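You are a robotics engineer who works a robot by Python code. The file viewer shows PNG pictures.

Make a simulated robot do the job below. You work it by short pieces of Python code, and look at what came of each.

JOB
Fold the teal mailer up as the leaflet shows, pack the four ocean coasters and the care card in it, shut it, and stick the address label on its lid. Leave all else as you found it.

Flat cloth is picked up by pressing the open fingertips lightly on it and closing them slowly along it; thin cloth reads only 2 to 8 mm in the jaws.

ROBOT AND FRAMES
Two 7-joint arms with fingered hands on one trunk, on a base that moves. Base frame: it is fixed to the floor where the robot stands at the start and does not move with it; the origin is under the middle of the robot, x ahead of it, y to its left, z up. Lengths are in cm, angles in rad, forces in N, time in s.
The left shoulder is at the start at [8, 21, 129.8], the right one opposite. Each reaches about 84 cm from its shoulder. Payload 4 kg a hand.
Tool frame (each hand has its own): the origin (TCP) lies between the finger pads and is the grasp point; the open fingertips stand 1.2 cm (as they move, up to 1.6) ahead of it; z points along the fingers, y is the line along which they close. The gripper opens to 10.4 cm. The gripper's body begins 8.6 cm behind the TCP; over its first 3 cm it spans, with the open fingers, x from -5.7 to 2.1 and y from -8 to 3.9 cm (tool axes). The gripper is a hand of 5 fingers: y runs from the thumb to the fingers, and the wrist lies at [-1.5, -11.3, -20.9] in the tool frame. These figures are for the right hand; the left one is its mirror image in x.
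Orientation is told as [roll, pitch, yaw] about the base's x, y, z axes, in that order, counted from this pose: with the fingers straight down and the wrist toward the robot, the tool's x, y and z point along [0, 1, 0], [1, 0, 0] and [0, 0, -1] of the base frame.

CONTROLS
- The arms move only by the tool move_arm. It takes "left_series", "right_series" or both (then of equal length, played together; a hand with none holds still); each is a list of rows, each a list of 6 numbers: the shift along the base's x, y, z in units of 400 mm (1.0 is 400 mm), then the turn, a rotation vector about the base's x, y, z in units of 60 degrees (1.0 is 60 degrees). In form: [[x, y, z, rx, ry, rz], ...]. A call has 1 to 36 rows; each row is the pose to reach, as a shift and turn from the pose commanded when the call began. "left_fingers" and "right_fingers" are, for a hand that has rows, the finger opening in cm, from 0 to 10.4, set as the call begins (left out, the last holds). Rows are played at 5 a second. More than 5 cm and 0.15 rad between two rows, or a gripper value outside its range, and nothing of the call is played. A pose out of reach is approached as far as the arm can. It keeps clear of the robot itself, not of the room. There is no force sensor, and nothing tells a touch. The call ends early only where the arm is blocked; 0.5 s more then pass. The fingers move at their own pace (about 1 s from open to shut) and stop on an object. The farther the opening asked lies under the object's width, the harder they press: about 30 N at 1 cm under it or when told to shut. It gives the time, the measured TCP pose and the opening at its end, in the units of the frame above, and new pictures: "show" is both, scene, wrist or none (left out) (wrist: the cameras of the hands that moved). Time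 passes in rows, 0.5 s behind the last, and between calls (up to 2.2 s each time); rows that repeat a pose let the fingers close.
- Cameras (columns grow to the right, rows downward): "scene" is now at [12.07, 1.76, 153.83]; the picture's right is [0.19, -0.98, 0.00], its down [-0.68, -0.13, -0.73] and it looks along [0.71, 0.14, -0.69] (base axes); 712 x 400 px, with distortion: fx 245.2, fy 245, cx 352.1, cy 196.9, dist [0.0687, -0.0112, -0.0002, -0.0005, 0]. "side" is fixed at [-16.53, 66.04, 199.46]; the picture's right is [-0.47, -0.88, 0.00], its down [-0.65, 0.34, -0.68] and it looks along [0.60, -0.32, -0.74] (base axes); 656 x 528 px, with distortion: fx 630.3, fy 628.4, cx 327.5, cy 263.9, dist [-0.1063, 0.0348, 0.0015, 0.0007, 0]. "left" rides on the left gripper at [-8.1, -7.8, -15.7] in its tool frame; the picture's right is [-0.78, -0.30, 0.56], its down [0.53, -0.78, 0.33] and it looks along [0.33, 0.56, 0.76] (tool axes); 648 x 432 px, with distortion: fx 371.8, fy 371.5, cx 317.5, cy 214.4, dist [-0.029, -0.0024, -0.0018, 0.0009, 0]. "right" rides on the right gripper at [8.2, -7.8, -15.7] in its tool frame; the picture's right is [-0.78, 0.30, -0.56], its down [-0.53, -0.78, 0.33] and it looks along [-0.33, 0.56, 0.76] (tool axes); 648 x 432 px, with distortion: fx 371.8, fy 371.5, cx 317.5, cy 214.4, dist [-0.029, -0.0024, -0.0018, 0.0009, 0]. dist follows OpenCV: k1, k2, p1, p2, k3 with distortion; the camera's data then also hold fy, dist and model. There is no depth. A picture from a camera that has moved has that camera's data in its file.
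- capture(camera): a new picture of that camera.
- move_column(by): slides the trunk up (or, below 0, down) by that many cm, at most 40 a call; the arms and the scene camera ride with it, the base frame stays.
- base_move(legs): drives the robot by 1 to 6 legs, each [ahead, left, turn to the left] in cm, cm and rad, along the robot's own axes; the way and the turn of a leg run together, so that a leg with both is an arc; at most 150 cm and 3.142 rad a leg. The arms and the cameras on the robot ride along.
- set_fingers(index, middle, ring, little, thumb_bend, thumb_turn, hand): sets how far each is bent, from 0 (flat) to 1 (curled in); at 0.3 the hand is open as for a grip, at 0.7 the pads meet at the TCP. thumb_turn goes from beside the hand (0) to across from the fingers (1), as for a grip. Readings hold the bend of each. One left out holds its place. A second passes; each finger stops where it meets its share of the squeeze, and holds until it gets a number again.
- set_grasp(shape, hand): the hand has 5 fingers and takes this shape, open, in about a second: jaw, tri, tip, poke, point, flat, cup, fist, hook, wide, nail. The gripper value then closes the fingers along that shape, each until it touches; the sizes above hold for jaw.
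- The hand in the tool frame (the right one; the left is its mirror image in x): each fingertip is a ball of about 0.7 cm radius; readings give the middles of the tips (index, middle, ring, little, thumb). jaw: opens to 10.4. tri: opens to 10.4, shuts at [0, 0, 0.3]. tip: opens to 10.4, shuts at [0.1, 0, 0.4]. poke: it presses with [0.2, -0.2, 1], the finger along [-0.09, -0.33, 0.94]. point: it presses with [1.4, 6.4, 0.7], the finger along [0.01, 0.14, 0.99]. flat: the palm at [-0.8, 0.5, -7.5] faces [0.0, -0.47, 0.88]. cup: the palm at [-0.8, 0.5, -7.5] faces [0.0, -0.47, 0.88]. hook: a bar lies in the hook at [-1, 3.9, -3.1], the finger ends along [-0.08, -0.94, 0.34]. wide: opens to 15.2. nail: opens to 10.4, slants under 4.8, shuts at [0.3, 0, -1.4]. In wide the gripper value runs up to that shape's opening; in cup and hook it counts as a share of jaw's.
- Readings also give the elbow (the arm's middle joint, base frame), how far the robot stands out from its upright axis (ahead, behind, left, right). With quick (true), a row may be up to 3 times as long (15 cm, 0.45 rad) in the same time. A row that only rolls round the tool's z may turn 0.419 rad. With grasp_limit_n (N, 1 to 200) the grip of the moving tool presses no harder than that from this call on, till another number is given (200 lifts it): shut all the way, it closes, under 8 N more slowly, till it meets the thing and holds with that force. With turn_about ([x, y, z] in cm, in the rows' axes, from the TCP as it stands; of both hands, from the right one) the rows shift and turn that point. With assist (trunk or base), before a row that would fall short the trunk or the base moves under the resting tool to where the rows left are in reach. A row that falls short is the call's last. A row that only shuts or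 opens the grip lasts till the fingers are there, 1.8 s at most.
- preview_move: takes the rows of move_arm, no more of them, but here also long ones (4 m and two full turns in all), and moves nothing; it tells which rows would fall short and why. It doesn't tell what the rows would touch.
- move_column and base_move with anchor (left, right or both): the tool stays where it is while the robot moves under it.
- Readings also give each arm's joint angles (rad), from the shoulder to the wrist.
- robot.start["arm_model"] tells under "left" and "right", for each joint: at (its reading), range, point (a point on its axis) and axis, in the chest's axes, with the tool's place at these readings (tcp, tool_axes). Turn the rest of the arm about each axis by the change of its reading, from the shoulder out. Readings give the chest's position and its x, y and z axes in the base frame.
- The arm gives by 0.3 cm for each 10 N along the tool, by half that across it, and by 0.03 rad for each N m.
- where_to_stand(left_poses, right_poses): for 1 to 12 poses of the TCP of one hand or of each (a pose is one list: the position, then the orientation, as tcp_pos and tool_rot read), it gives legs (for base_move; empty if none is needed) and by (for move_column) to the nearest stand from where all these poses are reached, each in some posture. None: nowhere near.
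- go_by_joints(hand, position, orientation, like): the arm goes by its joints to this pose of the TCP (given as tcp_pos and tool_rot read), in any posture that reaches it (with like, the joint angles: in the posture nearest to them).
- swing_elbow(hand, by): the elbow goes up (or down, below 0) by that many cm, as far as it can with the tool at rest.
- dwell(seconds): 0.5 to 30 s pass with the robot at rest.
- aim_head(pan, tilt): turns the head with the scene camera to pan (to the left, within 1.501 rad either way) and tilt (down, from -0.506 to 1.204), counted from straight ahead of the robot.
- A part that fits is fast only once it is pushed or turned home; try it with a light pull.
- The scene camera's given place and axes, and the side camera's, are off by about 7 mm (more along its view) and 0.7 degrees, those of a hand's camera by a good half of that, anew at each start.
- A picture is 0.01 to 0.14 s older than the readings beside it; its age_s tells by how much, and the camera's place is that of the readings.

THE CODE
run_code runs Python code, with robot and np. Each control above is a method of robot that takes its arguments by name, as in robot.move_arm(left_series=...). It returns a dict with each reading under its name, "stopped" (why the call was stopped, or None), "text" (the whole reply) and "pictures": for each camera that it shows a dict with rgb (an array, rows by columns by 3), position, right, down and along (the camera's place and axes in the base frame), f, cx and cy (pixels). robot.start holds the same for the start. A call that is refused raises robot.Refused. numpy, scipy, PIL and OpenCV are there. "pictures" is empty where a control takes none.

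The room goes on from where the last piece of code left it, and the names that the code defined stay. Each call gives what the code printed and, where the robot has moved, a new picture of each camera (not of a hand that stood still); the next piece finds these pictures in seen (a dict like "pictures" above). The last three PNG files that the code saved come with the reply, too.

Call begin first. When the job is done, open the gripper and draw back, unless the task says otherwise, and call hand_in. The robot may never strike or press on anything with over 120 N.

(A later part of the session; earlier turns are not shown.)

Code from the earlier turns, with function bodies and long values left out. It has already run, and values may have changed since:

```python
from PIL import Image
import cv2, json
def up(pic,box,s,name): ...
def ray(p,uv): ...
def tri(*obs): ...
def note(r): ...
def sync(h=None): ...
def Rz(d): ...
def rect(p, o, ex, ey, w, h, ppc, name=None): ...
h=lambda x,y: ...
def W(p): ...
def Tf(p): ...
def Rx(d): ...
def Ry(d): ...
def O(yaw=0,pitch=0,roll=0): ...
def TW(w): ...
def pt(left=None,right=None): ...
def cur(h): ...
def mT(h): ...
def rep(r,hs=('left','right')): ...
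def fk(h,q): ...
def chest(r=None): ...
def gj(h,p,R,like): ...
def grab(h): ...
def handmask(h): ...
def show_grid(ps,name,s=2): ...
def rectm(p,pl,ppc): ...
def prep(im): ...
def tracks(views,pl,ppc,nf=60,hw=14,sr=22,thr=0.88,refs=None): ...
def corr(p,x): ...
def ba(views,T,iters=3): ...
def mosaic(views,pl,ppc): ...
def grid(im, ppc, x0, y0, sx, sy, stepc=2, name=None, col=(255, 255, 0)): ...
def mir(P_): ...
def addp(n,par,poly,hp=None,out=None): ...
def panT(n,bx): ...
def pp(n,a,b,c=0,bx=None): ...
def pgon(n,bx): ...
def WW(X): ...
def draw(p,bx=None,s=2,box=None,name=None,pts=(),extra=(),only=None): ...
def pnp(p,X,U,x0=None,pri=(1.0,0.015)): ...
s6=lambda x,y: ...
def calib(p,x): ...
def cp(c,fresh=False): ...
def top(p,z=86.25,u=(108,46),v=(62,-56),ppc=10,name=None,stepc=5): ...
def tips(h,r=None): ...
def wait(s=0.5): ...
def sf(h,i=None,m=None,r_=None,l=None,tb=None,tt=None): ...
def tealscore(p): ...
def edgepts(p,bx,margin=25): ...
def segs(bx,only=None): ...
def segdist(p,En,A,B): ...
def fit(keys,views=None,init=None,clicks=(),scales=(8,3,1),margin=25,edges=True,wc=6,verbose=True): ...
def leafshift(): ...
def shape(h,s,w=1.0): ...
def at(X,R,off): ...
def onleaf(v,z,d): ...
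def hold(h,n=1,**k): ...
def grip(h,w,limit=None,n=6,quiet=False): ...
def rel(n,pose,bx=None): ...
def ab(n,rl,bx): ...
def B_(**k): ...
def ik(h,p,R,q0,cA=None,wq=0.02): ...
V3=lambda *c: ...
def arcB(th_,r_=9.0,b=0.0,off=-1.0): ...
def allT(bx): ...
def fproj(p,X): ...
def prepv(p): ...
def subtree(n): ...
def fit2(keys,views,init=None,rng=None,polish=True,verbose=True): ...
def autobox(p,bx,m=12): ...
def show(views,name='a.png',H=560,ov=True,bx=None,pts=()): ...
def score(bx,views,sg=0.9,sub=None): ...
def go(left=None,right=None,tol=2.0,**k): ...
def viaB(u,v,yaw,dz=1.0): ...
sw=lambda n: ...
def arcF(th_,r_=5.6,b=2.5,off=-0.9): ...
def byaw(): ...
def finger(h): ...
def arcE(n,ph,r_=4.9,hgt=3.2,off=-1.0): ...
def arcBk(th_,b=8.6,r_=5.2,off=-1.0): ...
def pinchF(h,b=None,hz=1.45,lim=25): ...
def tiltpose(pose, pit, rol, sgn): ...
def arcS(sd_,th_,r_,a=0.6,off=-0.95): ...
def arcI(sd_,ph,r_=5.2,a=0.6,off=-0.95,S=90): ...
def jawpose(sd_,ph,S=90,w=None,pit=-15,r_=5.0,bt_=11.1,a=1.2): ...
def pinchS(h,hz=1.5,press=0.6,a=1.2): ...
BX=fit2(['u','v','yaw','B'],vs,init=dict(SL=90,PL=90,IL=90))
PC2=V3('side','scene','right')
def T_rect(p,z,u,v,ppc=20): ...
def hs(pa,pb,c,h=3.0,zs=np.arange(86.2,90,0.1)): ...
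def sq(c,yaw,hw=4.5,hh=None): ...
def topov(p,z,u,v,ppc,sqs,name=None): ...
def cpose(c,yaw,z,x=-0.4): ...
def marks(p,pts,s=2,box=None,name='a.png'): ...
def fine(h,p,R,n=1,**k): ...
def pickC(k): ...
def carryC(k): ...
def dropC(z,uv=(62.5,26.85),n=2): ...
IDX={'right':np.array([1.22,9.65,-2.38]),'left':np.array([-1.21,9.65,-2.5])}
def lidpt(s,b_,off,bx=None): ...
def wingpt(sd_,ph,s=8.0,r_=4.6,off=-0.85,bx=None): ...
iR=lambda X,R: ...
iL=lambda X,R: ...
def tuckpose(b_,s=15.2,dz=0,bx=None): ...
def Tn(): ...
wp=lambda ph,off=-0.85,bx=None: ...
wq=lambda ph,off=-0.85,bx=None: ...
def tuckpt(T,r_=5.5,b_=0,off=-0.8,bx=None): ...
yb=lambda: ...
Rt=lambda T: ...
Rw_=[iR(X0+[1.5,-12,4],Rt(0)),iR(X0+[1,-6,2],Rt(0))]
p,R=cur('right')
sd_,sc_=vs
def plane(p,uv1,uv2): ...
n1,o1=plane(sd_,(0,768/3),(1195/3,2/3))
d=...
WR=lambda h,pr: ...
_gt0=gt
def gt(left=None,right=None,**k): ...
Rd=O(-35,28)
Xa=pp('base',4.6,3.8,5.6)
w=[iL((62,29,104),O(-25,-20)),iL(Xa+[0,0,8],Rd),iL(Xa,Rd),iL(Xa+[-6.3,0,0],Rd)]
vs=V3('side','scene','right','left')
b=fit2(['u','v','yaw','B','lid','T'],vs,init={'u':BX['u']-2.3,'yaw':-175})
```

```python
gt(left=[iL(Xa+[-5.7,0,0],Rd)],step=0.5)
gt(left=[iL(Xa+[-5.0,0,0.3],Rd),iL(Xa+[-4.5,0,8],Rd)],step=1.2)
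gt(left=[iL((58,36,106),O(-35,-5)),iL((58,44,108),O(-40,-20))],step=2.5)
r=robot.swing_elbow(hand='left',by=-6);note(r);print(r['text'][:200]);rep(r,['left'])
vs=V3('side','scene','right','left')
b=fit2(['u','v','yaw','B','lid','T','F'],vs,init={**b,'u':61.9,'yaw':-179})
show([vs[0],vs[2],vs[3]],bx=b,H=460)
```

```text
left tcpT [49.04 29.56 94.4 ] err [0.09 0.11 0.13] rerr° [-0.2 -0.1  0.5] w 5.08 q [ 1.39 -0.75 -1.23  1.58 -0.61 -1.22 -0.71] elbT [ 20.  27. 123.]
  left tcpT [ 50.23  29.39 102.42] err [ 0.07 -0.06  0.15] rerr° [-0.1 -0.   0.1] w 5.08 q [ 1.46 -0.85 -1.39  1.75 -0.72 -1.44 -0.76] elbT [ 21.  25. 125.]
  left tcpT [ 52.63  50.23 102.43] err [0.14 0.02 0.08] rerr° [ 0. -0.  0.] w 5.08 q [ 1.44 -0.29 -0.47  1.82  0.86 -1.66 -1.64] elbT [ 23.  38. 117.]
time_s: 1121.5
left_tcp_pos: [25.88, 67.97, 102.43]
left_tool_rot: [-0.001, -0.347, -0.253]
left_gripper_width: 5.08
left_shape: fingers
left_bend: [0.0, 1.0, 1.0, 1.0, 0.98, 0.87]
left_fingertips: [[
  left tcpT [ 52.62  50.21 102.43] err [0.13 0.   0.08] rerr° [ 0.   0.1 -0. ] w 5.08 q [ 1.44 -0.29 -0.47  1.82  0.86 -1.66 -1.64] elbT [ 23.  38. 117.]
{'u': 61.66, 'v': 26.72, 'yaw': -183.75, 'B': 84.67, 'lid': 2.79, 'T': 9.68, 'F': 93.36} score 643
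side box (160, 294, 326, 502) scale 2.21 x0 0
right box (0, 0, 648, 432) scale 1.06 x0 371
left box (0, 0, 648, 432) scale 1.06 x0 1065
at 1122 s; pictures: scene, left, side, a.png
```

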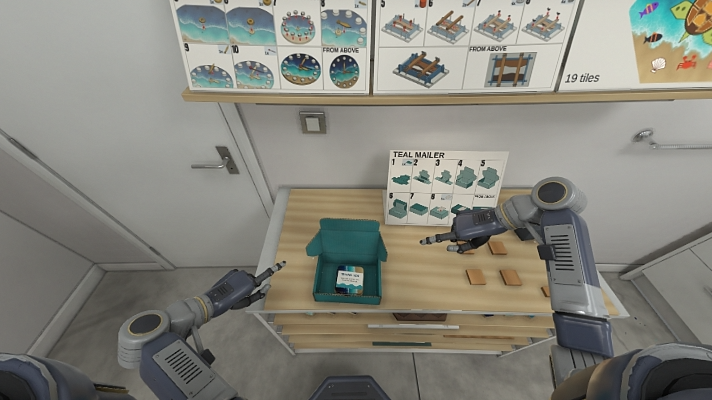

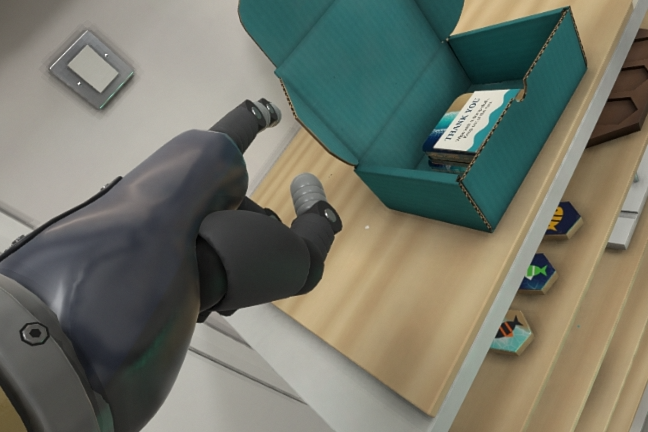

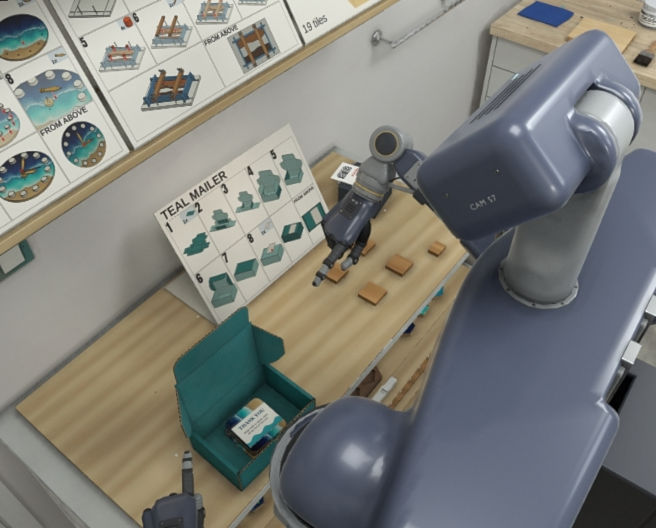

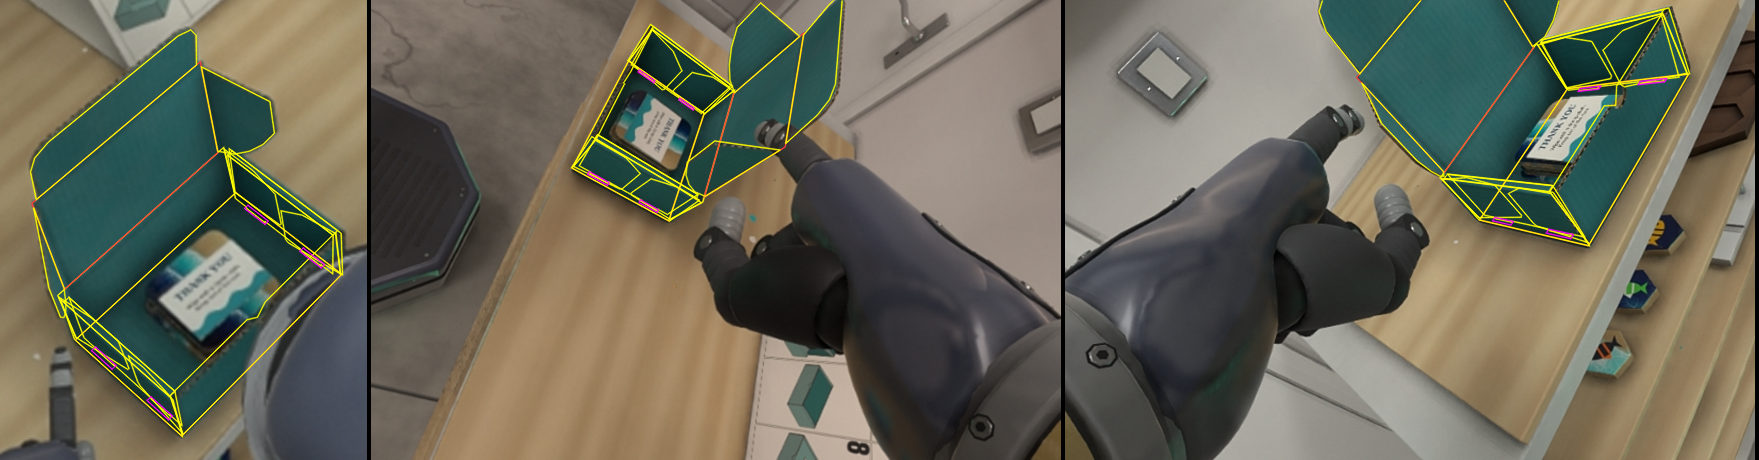

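```python
BX.update(b);BX['F']=92;BX['T']=8
Rt=lambda T:O(99+yb(),10+6*min(1,max(0,(T-20)/60)))
RfL=O(-27+yb(),-42)
Xf=lidpt(11.0,0,1.05)
X0=tuckpt(5,4.2,0,-2.0)
Lw=[iL((57,34,108),O(-33,-30)),iL(lidpt(11.0,0,4),RfL),iL(Xf,RfL)]
Rw_=[iR(X0+[0,-15,1.5],Rt(0)),iR(X0+[0.3,-7,1],Rt(0)),iR(X0,Rt(0))]
print([WR('right',x).round(1) for x in Rw_])
pt(left=Lw,right=Rw_)
gt(left=Lw[:2],right=Rw_[:2],step=2.5)
gt(left=[Lw[2]]*2,right=[Rw_[2],iR(tuckpt(7,4.2,0,-0.9),Rt(0))],step=1.2)
print(tips('left')[0],Xf,tips('right')[0],tuckpt(7,4.2,0,-0.9))
cr=lidpt(12.95,0,0);fw=Rz(yb())@np.array([-1.,0,0]);upv=np.array([0,0,1.])
def arcT(A,r_=4.2,off=0.8,c=None):
    A=np.radians(A);c=cr if c is None else c
    return c+r_*(np.sin(A)*fw+np.cos(A)*upv)+off*(-np.cos(A)*fw+np.sin(A)*upv)
gt(right=[iR(arcT(A,c=cr+min(1,A/40)*(0.6*fw-0.3*upv)),Rt(A)) for A in range(8,59,5)],step=0.6)
vs=V3('side','scene','right','left')
b=fit2(['u','v','yaw','B','lid','T'],vs,init={'T':48,'u':BX['u']+2,'lid':11})
show([vs[0],vs[2],vs[3]],bx=b,H=460)
def local(n,X,bx):
    R,t=panT(n,bx);return (R.T@(np.array(X)-t)).round(2)
print(local('T',tips('right')[0],b),local('lid',tips('left')[0],b))
```

```text
[array([ 75.7,  -6. , 134. ]), array([ 76. ,   2. , 133.5]), array([ 75.7,   9. , 132.5])]
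every row is in reach
left fingertips at the last pose, as now bent (base frame): [[50.5, 53.2, 104.5], [40.9, 56.2, 100.0], [40.6, 57.8, 100.2], [40.3, 59.0, 100.5], [45.4, 53.1, 100.3]]
right fingertips at the last pose, as now bent (base frame): [[53.3, 54.3, 110.8], [60.0, 47.2, 115.7], [61.4, 47.8, 116.3], [62.4, 48.5, 116.7], [56.0, 48.5, 112.1]]
  left tcpT [61.4  30.29 96.45] err [ 0.   -0.03  0.18] rerr° [0.  0.1 0. ] w 5.08 q [ 1.55 -0.68 -0.66  1.36  1.15 -1.15 -2.26] elbT [ 24.  28. 122.]
  right tcpT [ 73.92   9.52 111.03] err [0.11 0.21 0.06] rerr° [0.2 0.  0.1] w 5.07 q [ 0.45  1.02 -0.9   0.96  1.21 -1.62 -1.37] elbT [ 47.  -6. 128.]
  left tcpT [64.51 30.13 96.27] err [0.17 0.01 0.13] rerr° [ 0.1  0.  -0. ] w 5.1 q [ 1.6  -0.61 -0.82  1.29  1.18 -1.05 -2.22] elbT [ 24.  30. 121.]
  right tcpT [ 72.37  16.46 109.97] err [0.1  0.06 0.02] rerr° [0.2 0.1 0.1] w 5.08 q [ 0.35  0.98 -0.94  1.03  1.19 -1.55 -1.22] elbT [ 48.  -4. 127.]
[ 68.65  26.28 104.52] [ 68.44  26.28 104.46] [ 70.21  26.13 110.76] [ 70.15  26.16 110.61]
  right tcpT [ 68.01  16.83 109.18] err [0.04 0.17 0.23] rerr° [ 0.5  0.2 -0.6] w 5.24 q [ 0.42  0.88 -0.99  1.25  1.09 -1.58 -1.09] elbT [ 45.  -5. 125.]
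{'u': 64.46, 'v': 26.57, 'yaw': -179.87, 'B': 84.87, 'lid': 16.42, 'T': 42.28} score 453
side box (163, 310, 314, 493) scale 2.51 x0 0
right box (0, 0, 648, 432) scale 1.06 x0 384
left box (0, 0, 648, 432) scale 1.06 x0 1078
[-31.79  -0.26  -0.67] [-25.17   0.21   1.17]
at 1129 s; pictures: scene, right, left, side, a.png
```

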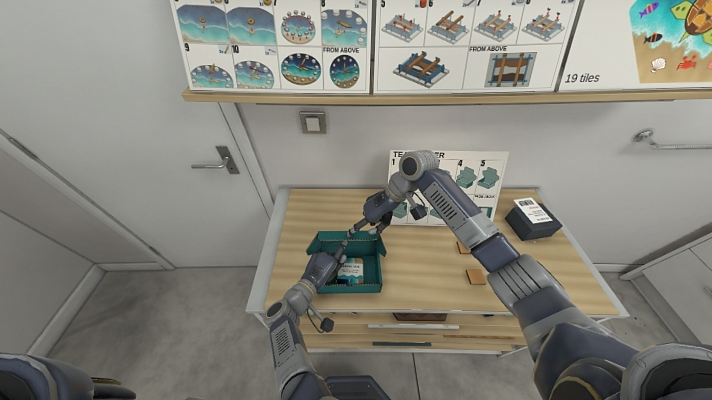

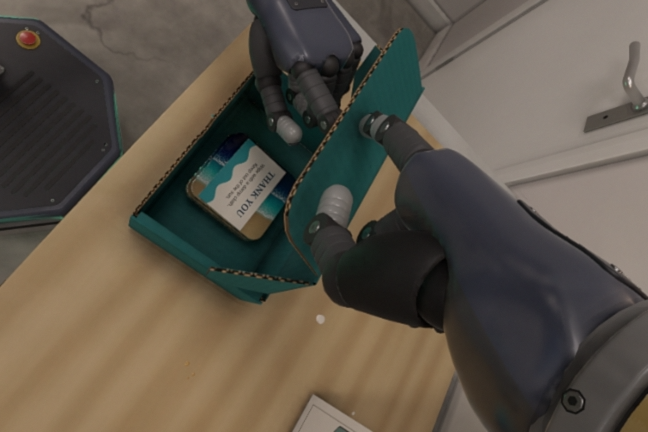

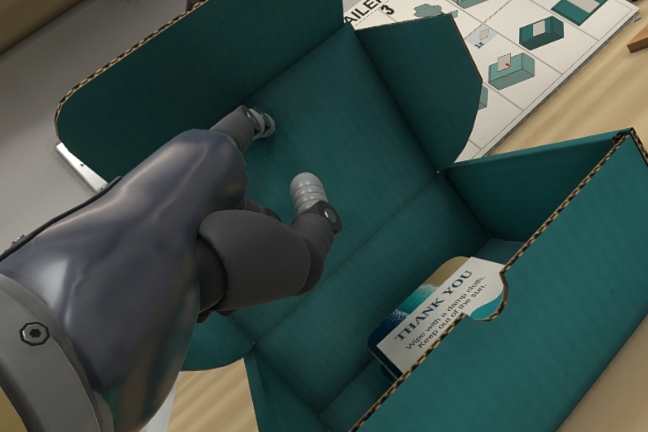

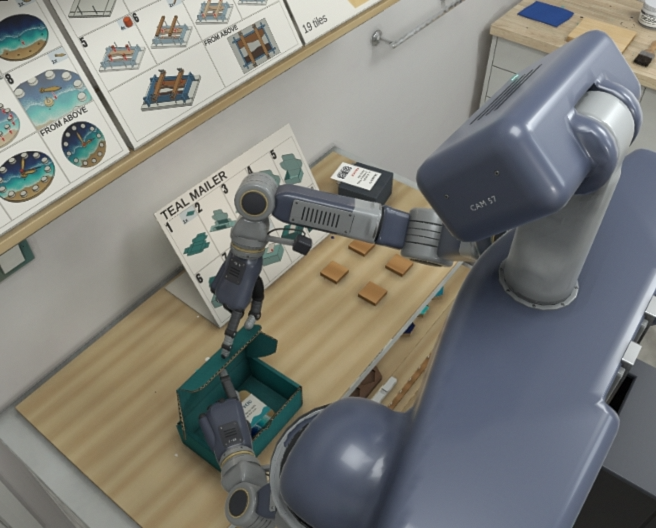

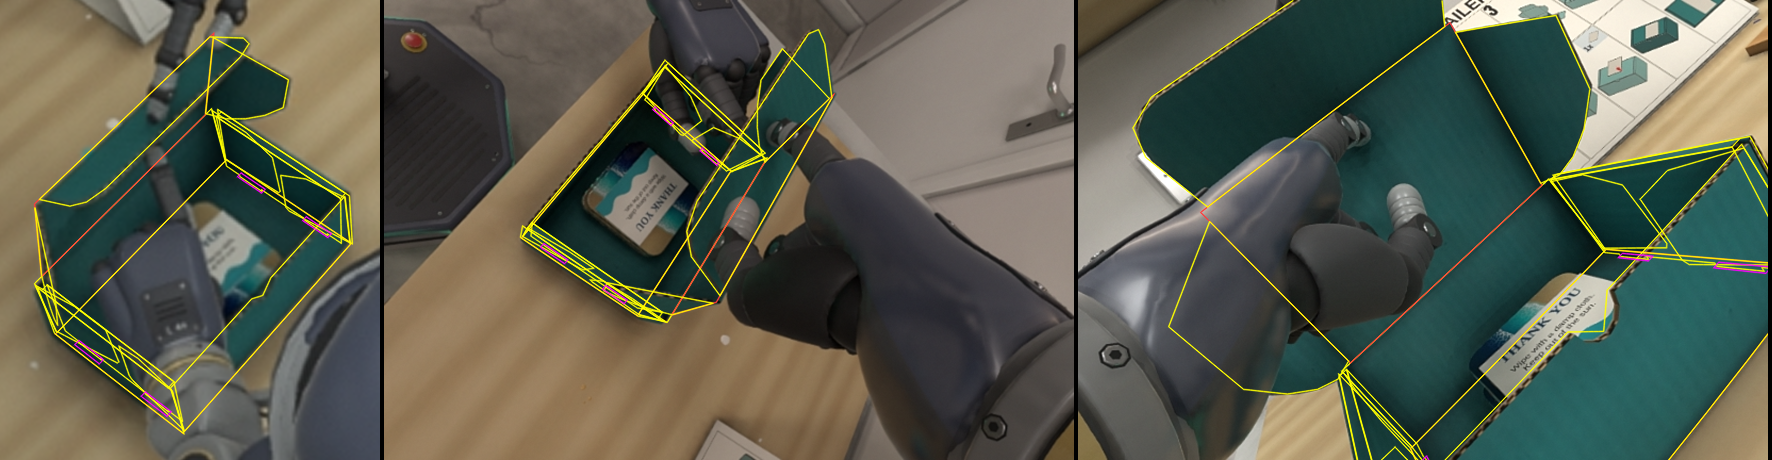

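```python
def stepT(dA,r1):
    global b
    BX.update(b);c=lidpt(12.95,0,0);f_=Rz(yb())@np.array([-1.,0,0])
    X=np.array(tips('right')[0]);d=X-c;rad=np.hypot(d@f_,d[2]);A0=np.arctan2(d@f_,d[2]);lat=d-(d@f_)*f_-d[2]*upv
    p,R=cur('right');e=p+R@IDX['right']-X;R1=O(99+yb(),16);rows=[]
    for t in np.linspace(0,1,7)[1:]:
        A=A0+np.radians(dA)*t;rr=rad+(r1-rad)*t
        rows.append(iR(c+lat+e+rr*(np.sin(A)*f_+np.cos(A)*upv),R1 if t>.5 else R))
    gt(right=rows,step=0.6)
    vs=V3('side','scene','right','left')
    b=fit2(['u','v','yaw','B','lid','T','wL','wR'],vs,init={'T':BX['T']+dA})
    show([vs[0],vs[2],vs[3]],bx=b,H=460)
    print(local('T',tips('right')[0],b),local('lid',tips('left')[0],b))
stepT(28,4.6)
```

```text
right tcpT [ 67.76  17.18 107.14] err [-0.11  0.35  0.07] rerr° [1.2 0.6 0.2] w 5.29 q [ 0.4   0.87 -1.02  1.21  1.08 -1.57 -1.17] elbT [ 45.  -4. 125.]
{'u': 65.18, 'v': 27.17, 'yaw': -175.18, 'B': 85.47, 'lid': 19.68, 'T': 69.47, 'wL': 50.68, 'wR': 69.64} score 430
side box (160, 313, 308, 494) scale 2.54 x0 0
right box (0, 0, 648, 432) scale 1.06 x0 380
left box (0, 0, 648, 432) scale 1.06 x0 1074
[-31.13   0.01  -0.99] [-25.61   1.45   1.07]
at 1131 s; pictures: scene, right, side, a.png
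```

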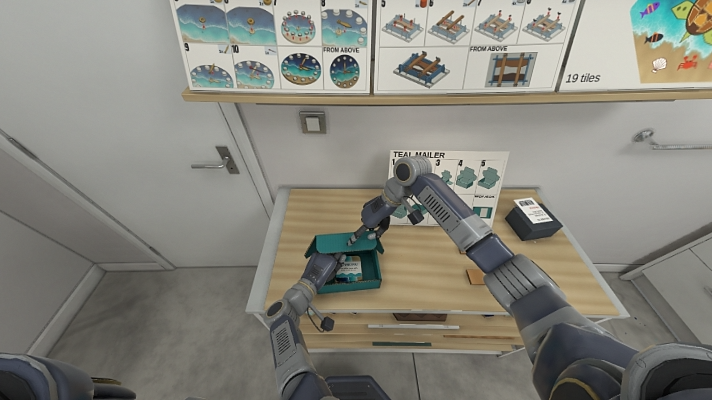

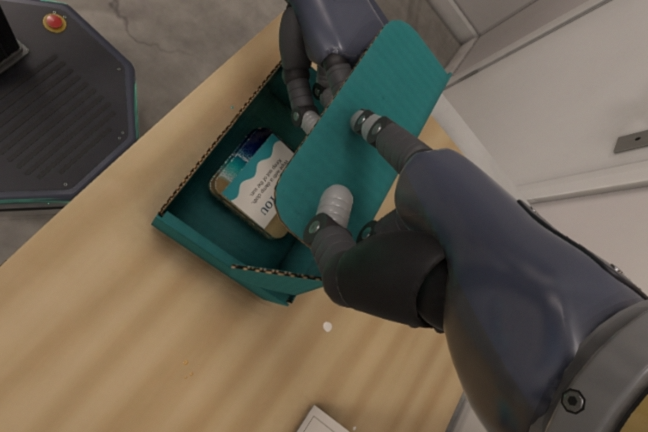

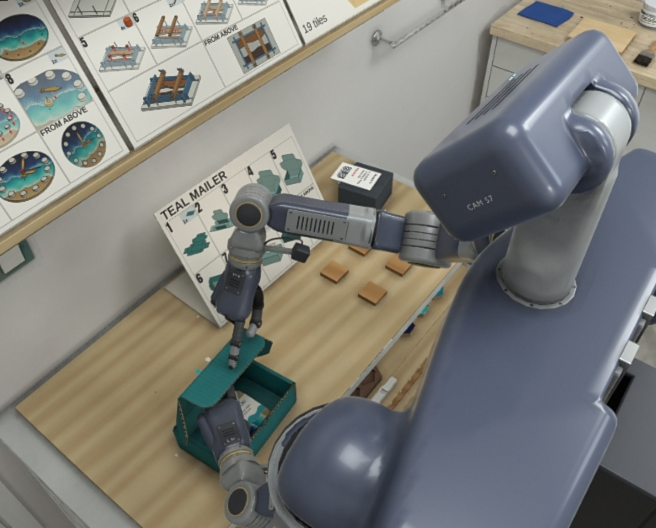

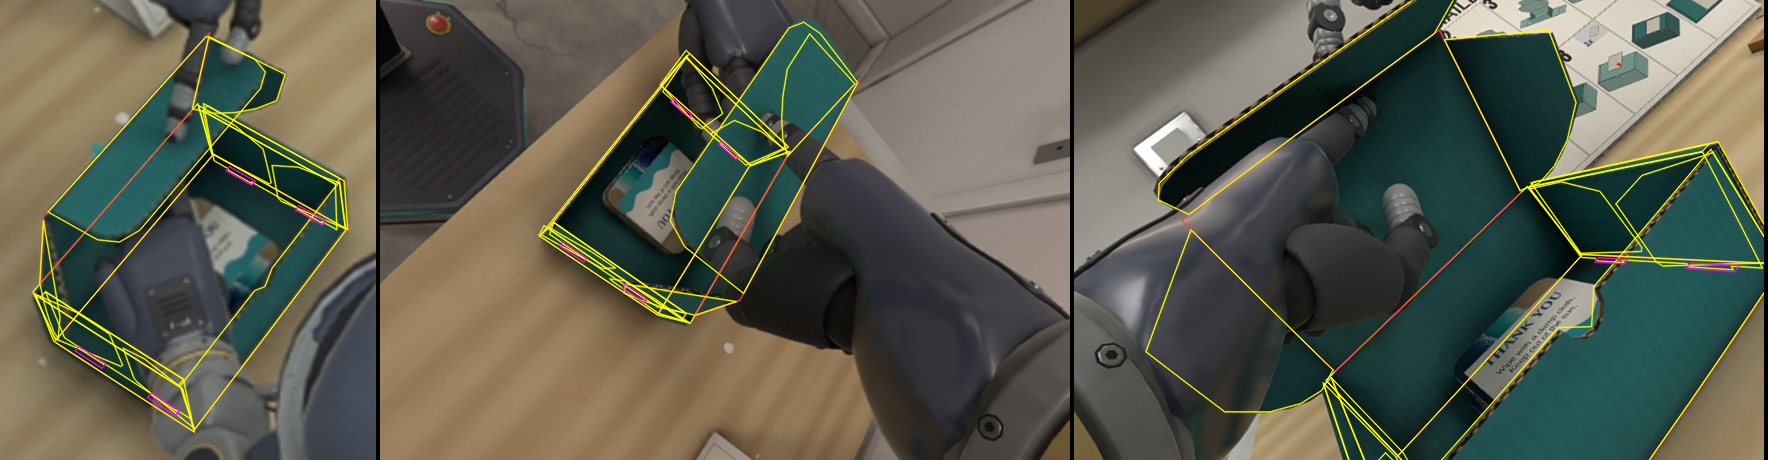

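```python
BX.update(b)
p,R=cur('left');d=lidpt(10.7,0,0)-lidpt(11.8,0,0)
gt(left=[(p+d,R)],step=0.4)
stepT(25,4.6)
```

```text
left tcpT [64.71 30.12 95.13] err [ 0.09 -0.03  0.05] rerr° [ 0.1 -0.1 -0. ] w 5.12 q [ 1.57 -0.54 -0.86  1.22  1.27 -1.   -2.24] elbT [ 24.  31. 120.]
  right tcpT [ 68.45  17.21 105.06] err [-0.19  0.12  0.03] rerr° [0.5 0.4 0. ] w 5.82 q [ 0.36  0.87 -1.03  1.11  1.08 -1.53 -1.28] elbT [ 46.  -3. 125.]
{'u': 65.18, 'v': 27.15, 'yaw': -175.18, 'B': 82.26, 'lid': 17.87, 'T': 96.28, 'wL': 53.76, 'wR': 70.66} score 431
side box (157, 308, 308, 494) scale 2.47 x0 0
right box (0, 0, 648, 432) scale 1.06 x0 377
left box (0, 0, 648, 432) scale 1.06 x0 1071
[-31.73  -0.5   -0.94] [-24.72   1.13   2.2 ]
at 1136 s; pictures: scene, right, left, side, a.png
```

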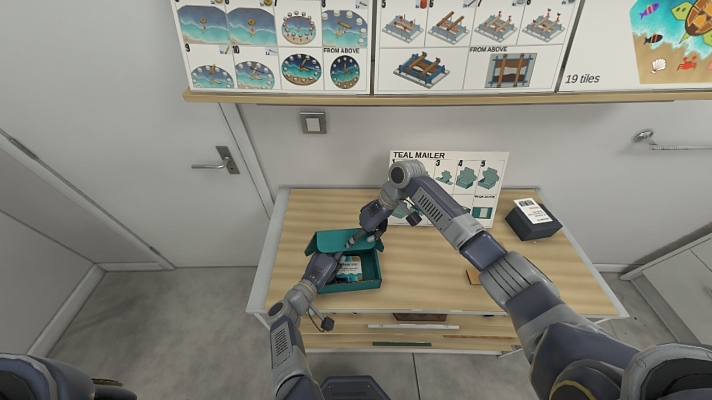

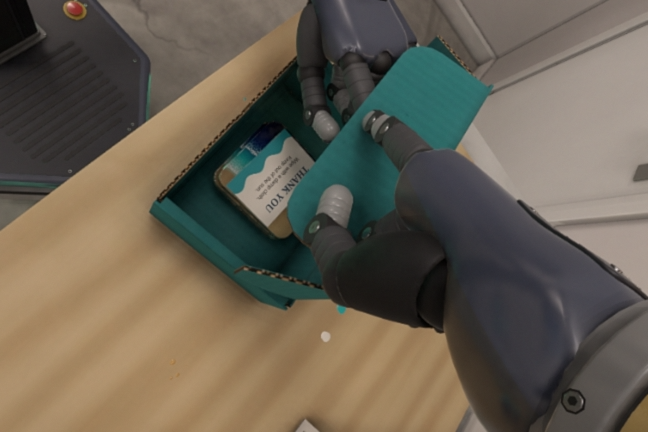

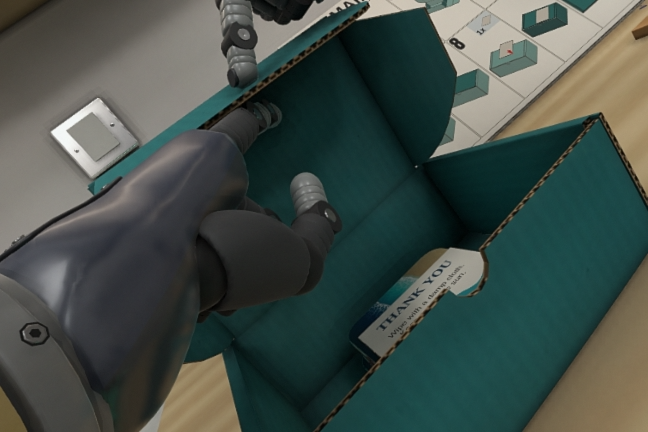

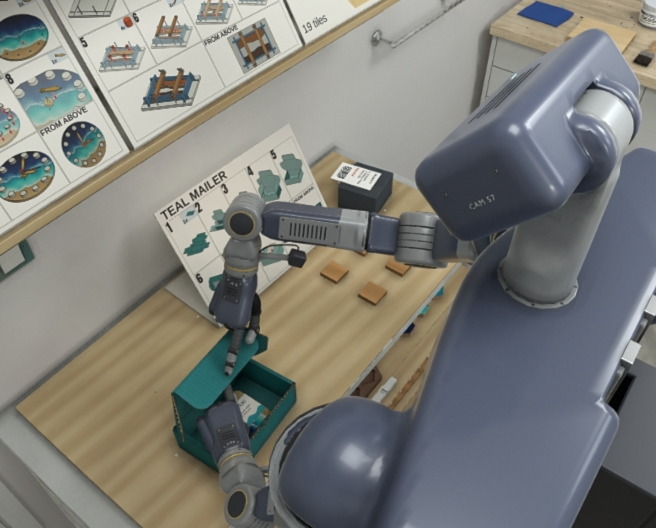

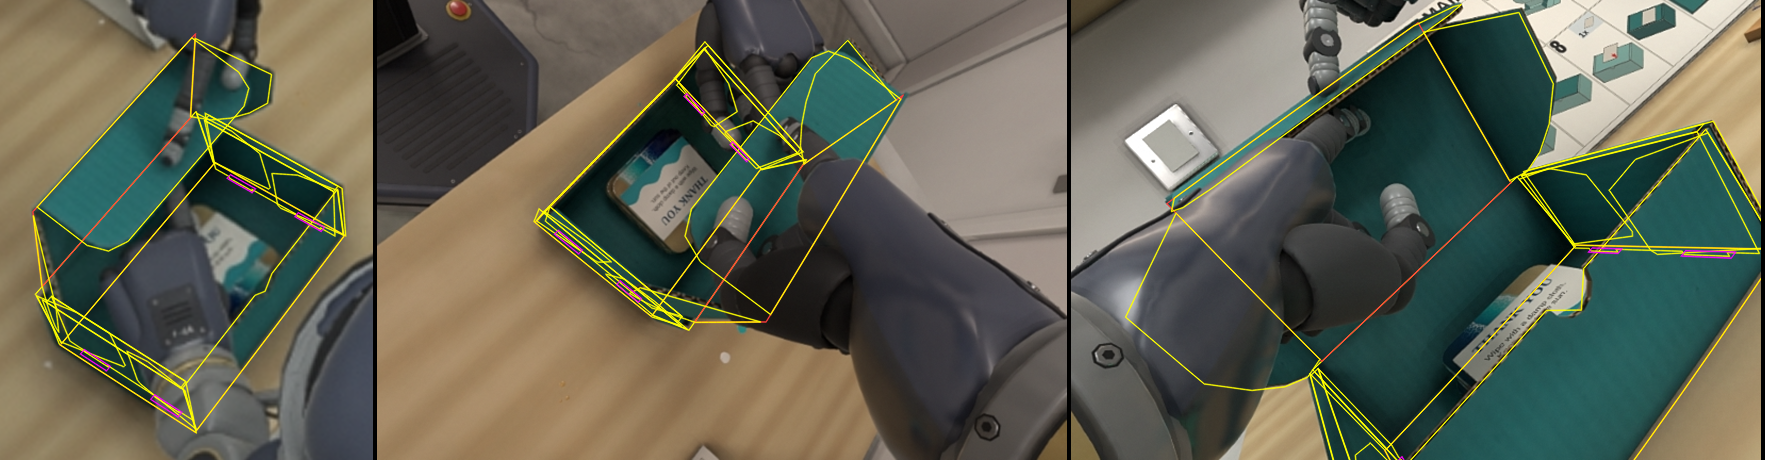

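```python
BX.update(b)
c=lidpt(12.95,0,0);f_=Rz(yb())@np.array([-1.,0,0]);p,R=cur('right');X=p+R@IDX['right']
d=X-c;rad=np.hypot(d@f_,d[2]);A0=np.arctan2(d@f_,d[2]);lat=d-(d@f_)*f_-d[2]*upv
rows=[iR(c-0.9*t*f_+lat+4.8*(np.sin(A0-0.95*t)*f_+np.cos(A0-0.95*t)*upv),R) for t in np.linspace(0,1,7)[1:]]
gt(right=rows,step=0.6)
p,R=cur('right');pl,Rl_=cur('left')
gt(right=[(p+[0,-2,2.5],R),(p+[-4,-14,3],O(90,5)),((62,-4,108),O(85,0))],left=[(pl+[-3,2,0],Rl_),(pl+[-7,6,2],Rl_),iL((58,44,108),O(-45,-20))],step=2.5)
vs=V3('side','scene','right','left')
b=fit2(['u','v','yaw','B','lid','T','wL','wR'],vs,init={'T':60,'lid':6,'B':84},rng={'T':(40,90)})
show([vs[0],vs[2],vs[3]],bx=b,H=460)
```

```text
right tcpT [ 71.47  17.42 109.65] err [0.11 0.1  0.09] rerr° [ 0.2  0.1 -0.1] w 5.05 q [ 0.3   1.   -1.    1.04  1.15 -1.58 -1.27] elbT [ 49.  -3. 128.]
  left tcpT [ 53.13  50.67 102.6 ] err [0.08 0.01 0.25] rerr° [-0.   0.1  0.1] w 5.12 q [ 1.24 -0.19 -0.36  1.76  0.93 -1.67 -1.61] elbT [ 23.  41. 116.]
  right tcpT [ 62.    -3.93 108.17] err [-0.    0.07  0.17] rerr° [ 0.2 -0.1  0. ] w 5.05 q [ 1.06  0.72 -0.89  1.3   1.21 -1.78 -1.53] elbT [ 34. -11. 122.]
{'u': 65.25, 'v': 27.17, 'yaw': -175.3, 'B': 84.68, 'lid': 9.06, 'T': 73.23, 'wL': 56.95, 'wR': 70.02} score 645
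side box (152, 305, 307, 494) scale 2.43 x0 0
right box (0, 0, 648, 432) scale 1.06 x0 382
left box (0, 0, 648, 432) scale 1.06 x0 1076
at 1143 s; pictures: scene, right, left, side, a.png
```

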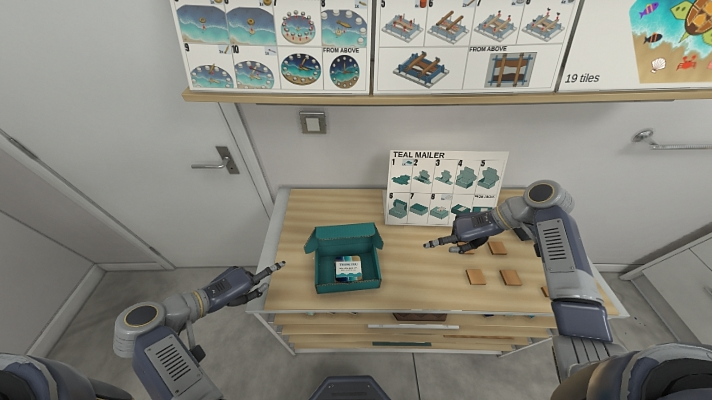

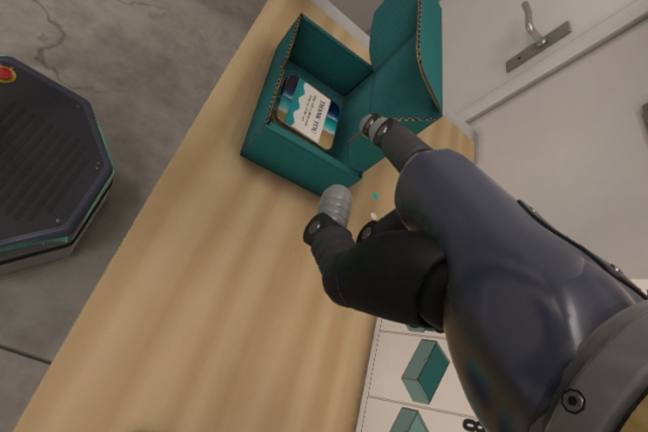

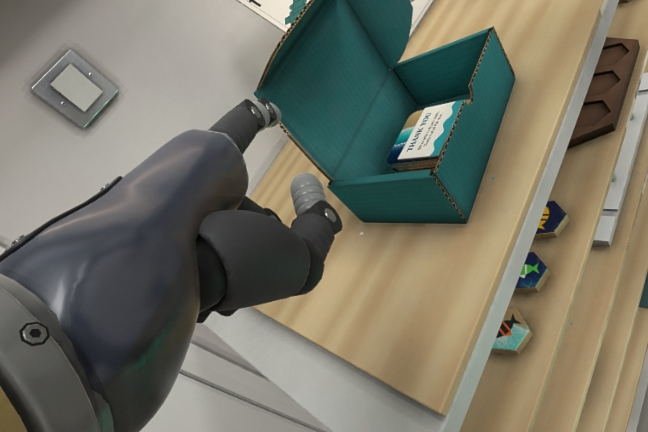

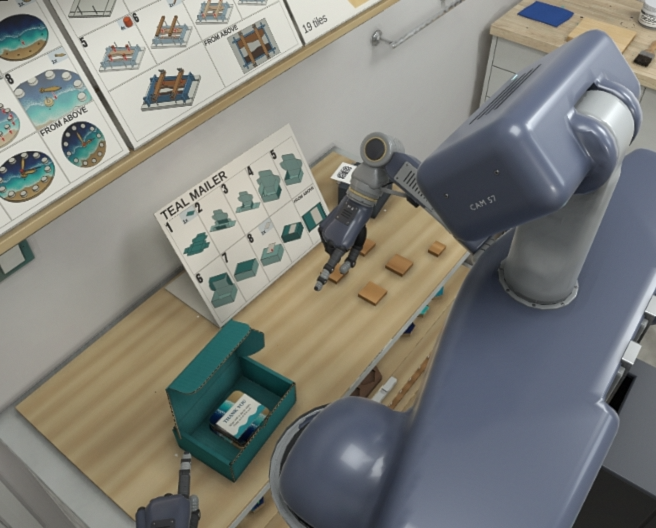

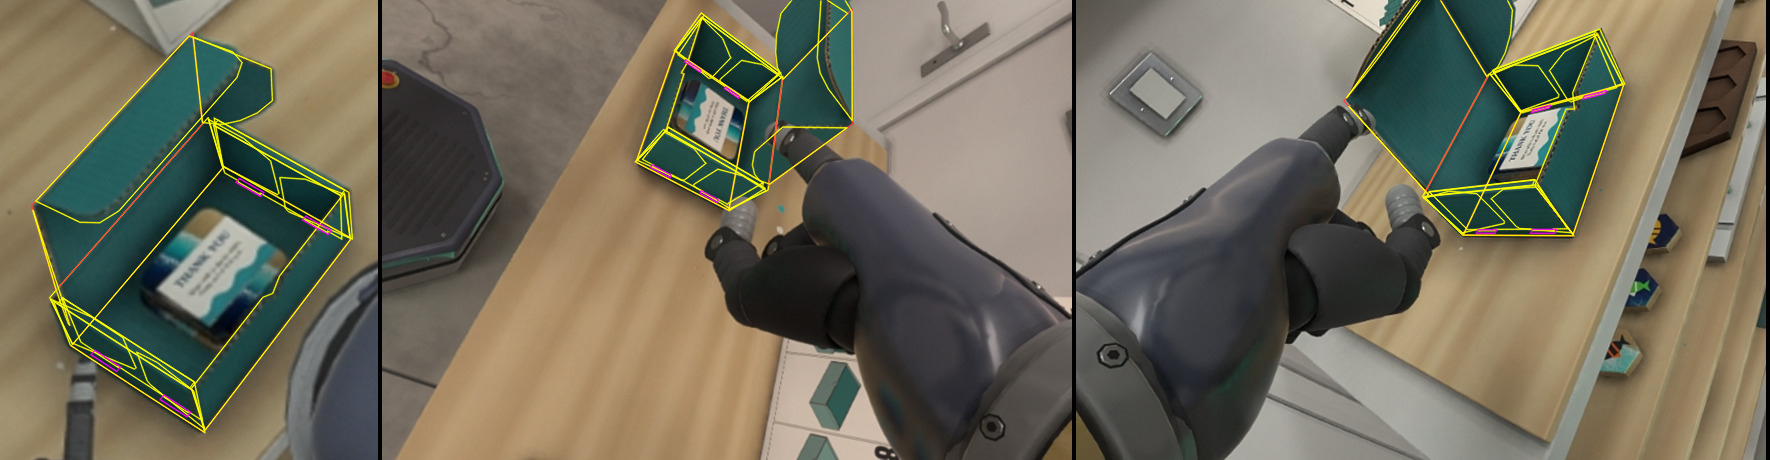

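```python
BX.update(b);BX['T']=65
def wpair(pL,pR,bx=None,offL=-1.0,offR=-1.0,s=9.0,r_=4.3):
    bx=bx or BX;y=bx['yaw']+180
    return iL(wingpt('L',pL,s,r_,offL,bx),O(-90+y)),iR(wingpt('R',pR,s,r_,offR,bx),O(88+y))
l0,r0=wpair(55,68,offL=-2.0,offR=-2.0)
Lw=[(l0[0]+[-4,8,3],O(-70)),(l0[0]+[0,4,1],l0[1]),l0];Rw_=[(r0[0]+[-3,-8,4],O(88)),(r0[0]+[0,-4,1],r0[1]),r0]
seq=[wpair(57+38*t,70+25*t) for t in np.linspace(0,1,9)]
pt(left=Lw+[x[0] for x in seq[::4]],right=Rw_+[x[1] for x in seq[::4]])
gt(left=Lw,right=Rw_,step=2.5)
gt(left=[x[0] for x in seq],right=[x[1] for x in seq],step=0.5)
wait(0.5)
vs=V3('side','scene','right','left')
b=fit2(['u','v','yaw','B','lid','wL','wR'],vs,init={'wL':95,'wR':95})
show([vs[1],vs[2],vs[3]],bx=b,H=460)
print(local('wL',tips('left')[0],b),local('wR',tips('right')[0],b))
print(local('lid',tips('left')[0],b),local('lid',tips('right')[0],b))
```

```text
every row is in reach
left fingertips at the last pose, as now bent (base frame): [[44.4, 62.4, 102.2], [41.0, 72.4, 105.4], [42.3, 73.3, 105.9], [43.3, 74.0, 106.4], [40.5, 67.8, 102.4]]
right fingertips at the last pose, as now bent (base frame): [[54.3, 45.3, 102.1], [61.1, 37.2, 105.4], [62.6, 37.7, 106.0], [63.6, 38.3, 106.4], [56.8, 39.3, 102.4]]
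  left tcpT [68.89 50.43 99.78] err [-0.06 -0.12  0.03] rerr° [-0.   0.1  0. ] w 5.12 q [ 0.63  0.69 -0.67  0.94  1.05 -1.54 -1.63] elbT [ 39.  60. 121.]
  right tcpT [71.39  5.3  99.71] err [-0.11  0.1  -0.1 ] rerr° [-0.  -0.2 -0.1] w 5.05 q [ 0.55  0.84 -0.85  0.74  1.25 -1.48 -1.71] elbT [ 43.  -7. 124.]
  left tcpT [67.42 46.88 99.87] err [ 0.16 -0.04  0.25] rerr° [-0.1  0.2 -0.1] w 5.28 q [ 0.62  0.6  -0.69  1.07  1.01 -1.53 -1.54] elbT [ 38.  58. 119.]
  right tcpT [70.21  7.93 99.75] err [ 0.08 -0.02  0.01] rerr° [-0.1 -0.1 -0.2] w 4.73 q [ 0.57  0.79 -0.9   0.86  1.24 -1.45 -1.63] elbT [ 42.  -7. 123.]
{'u': 65.13, 'v': 26.79, 'yaw': -175.02, 'B': 84.52, 'lid': 7.17, 'wL': 96.42, 'wR': 101.13} score 546
scene box (303, 209, 393, 306) scale 4.74 x0 0
right box (0, 0, 648, 432) scale 1.06 x0 431
left box (0, 0, 648, 432) scale 1.06 x0 1125
[-22.32 -13.5   -1.81] [-22.72  13.73  -1.15]
[-22.32 -10.57   4.42] [-22.72   9.51   4.62]
at 1150 s; pictures: scene, right, left, side, a.png
```

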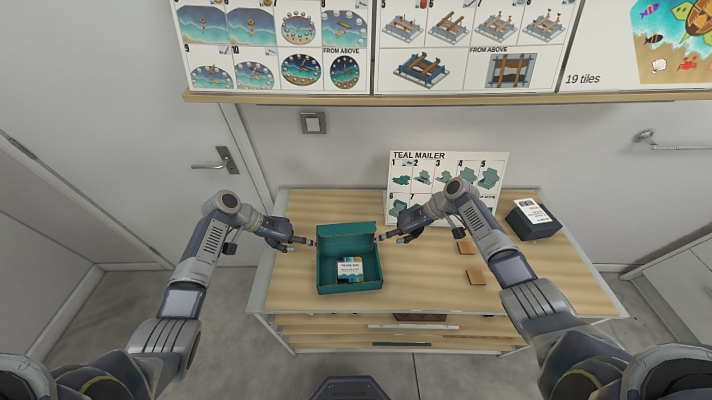

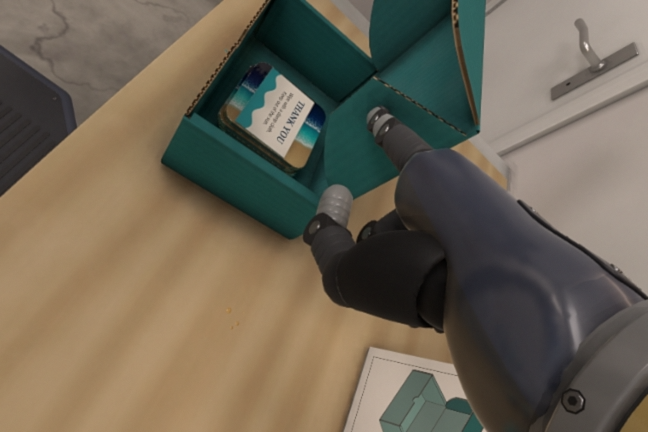

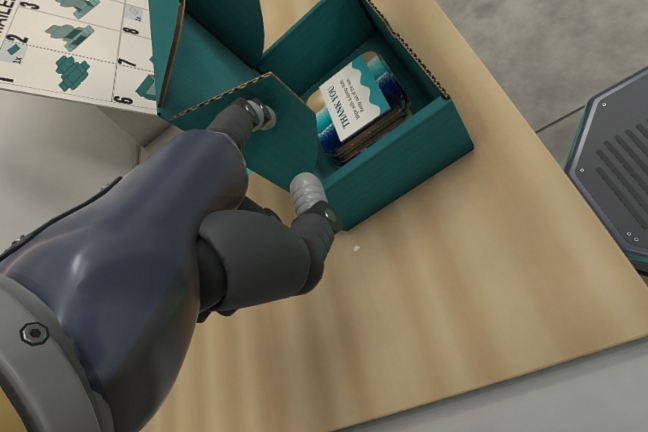

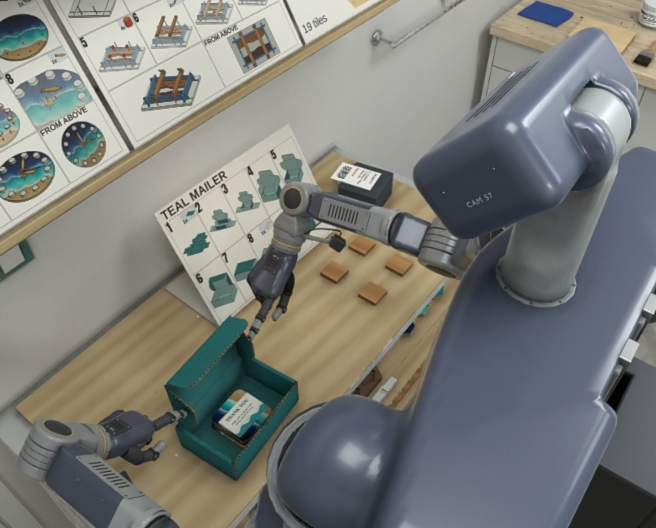

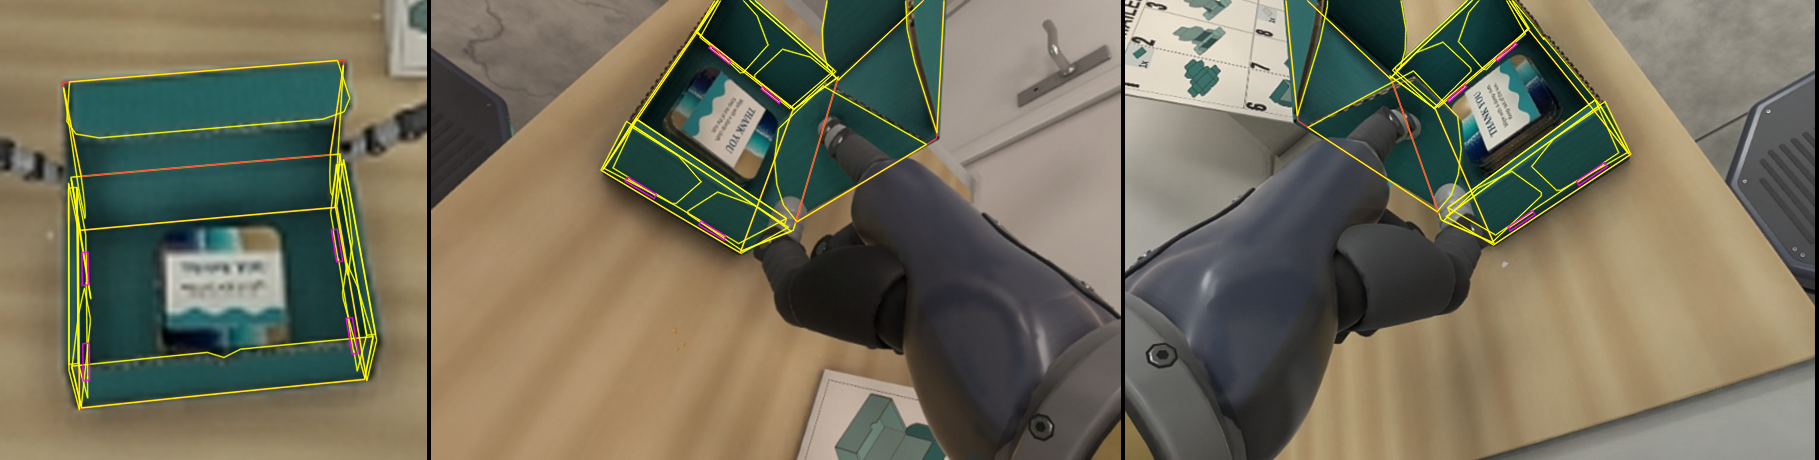

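```python
ims=[]
for ph in (86,92):
    bb={**b,'wL':ph}
    ims.append(np.vstack([draw(vs[3],bb,s=3,box=(140,40,360,230),only=['wL','SL','IL']),cv2.resize(draw(vs[2],bb,s=6,box=(320,0,430,95),only=['wL','SL','IL']),(660,570))]))
ims.append(np.vstack([draw(vs[0],b,s=10,box=(155,375,221,432),only=[]),draw(vs[1],b,s=6,box=(295,210,405,305),only=[])]))
Image.fromarray(np.hstack(ims)).save('a.png')
```

```text
at 1150 s; pictures: a.png
```

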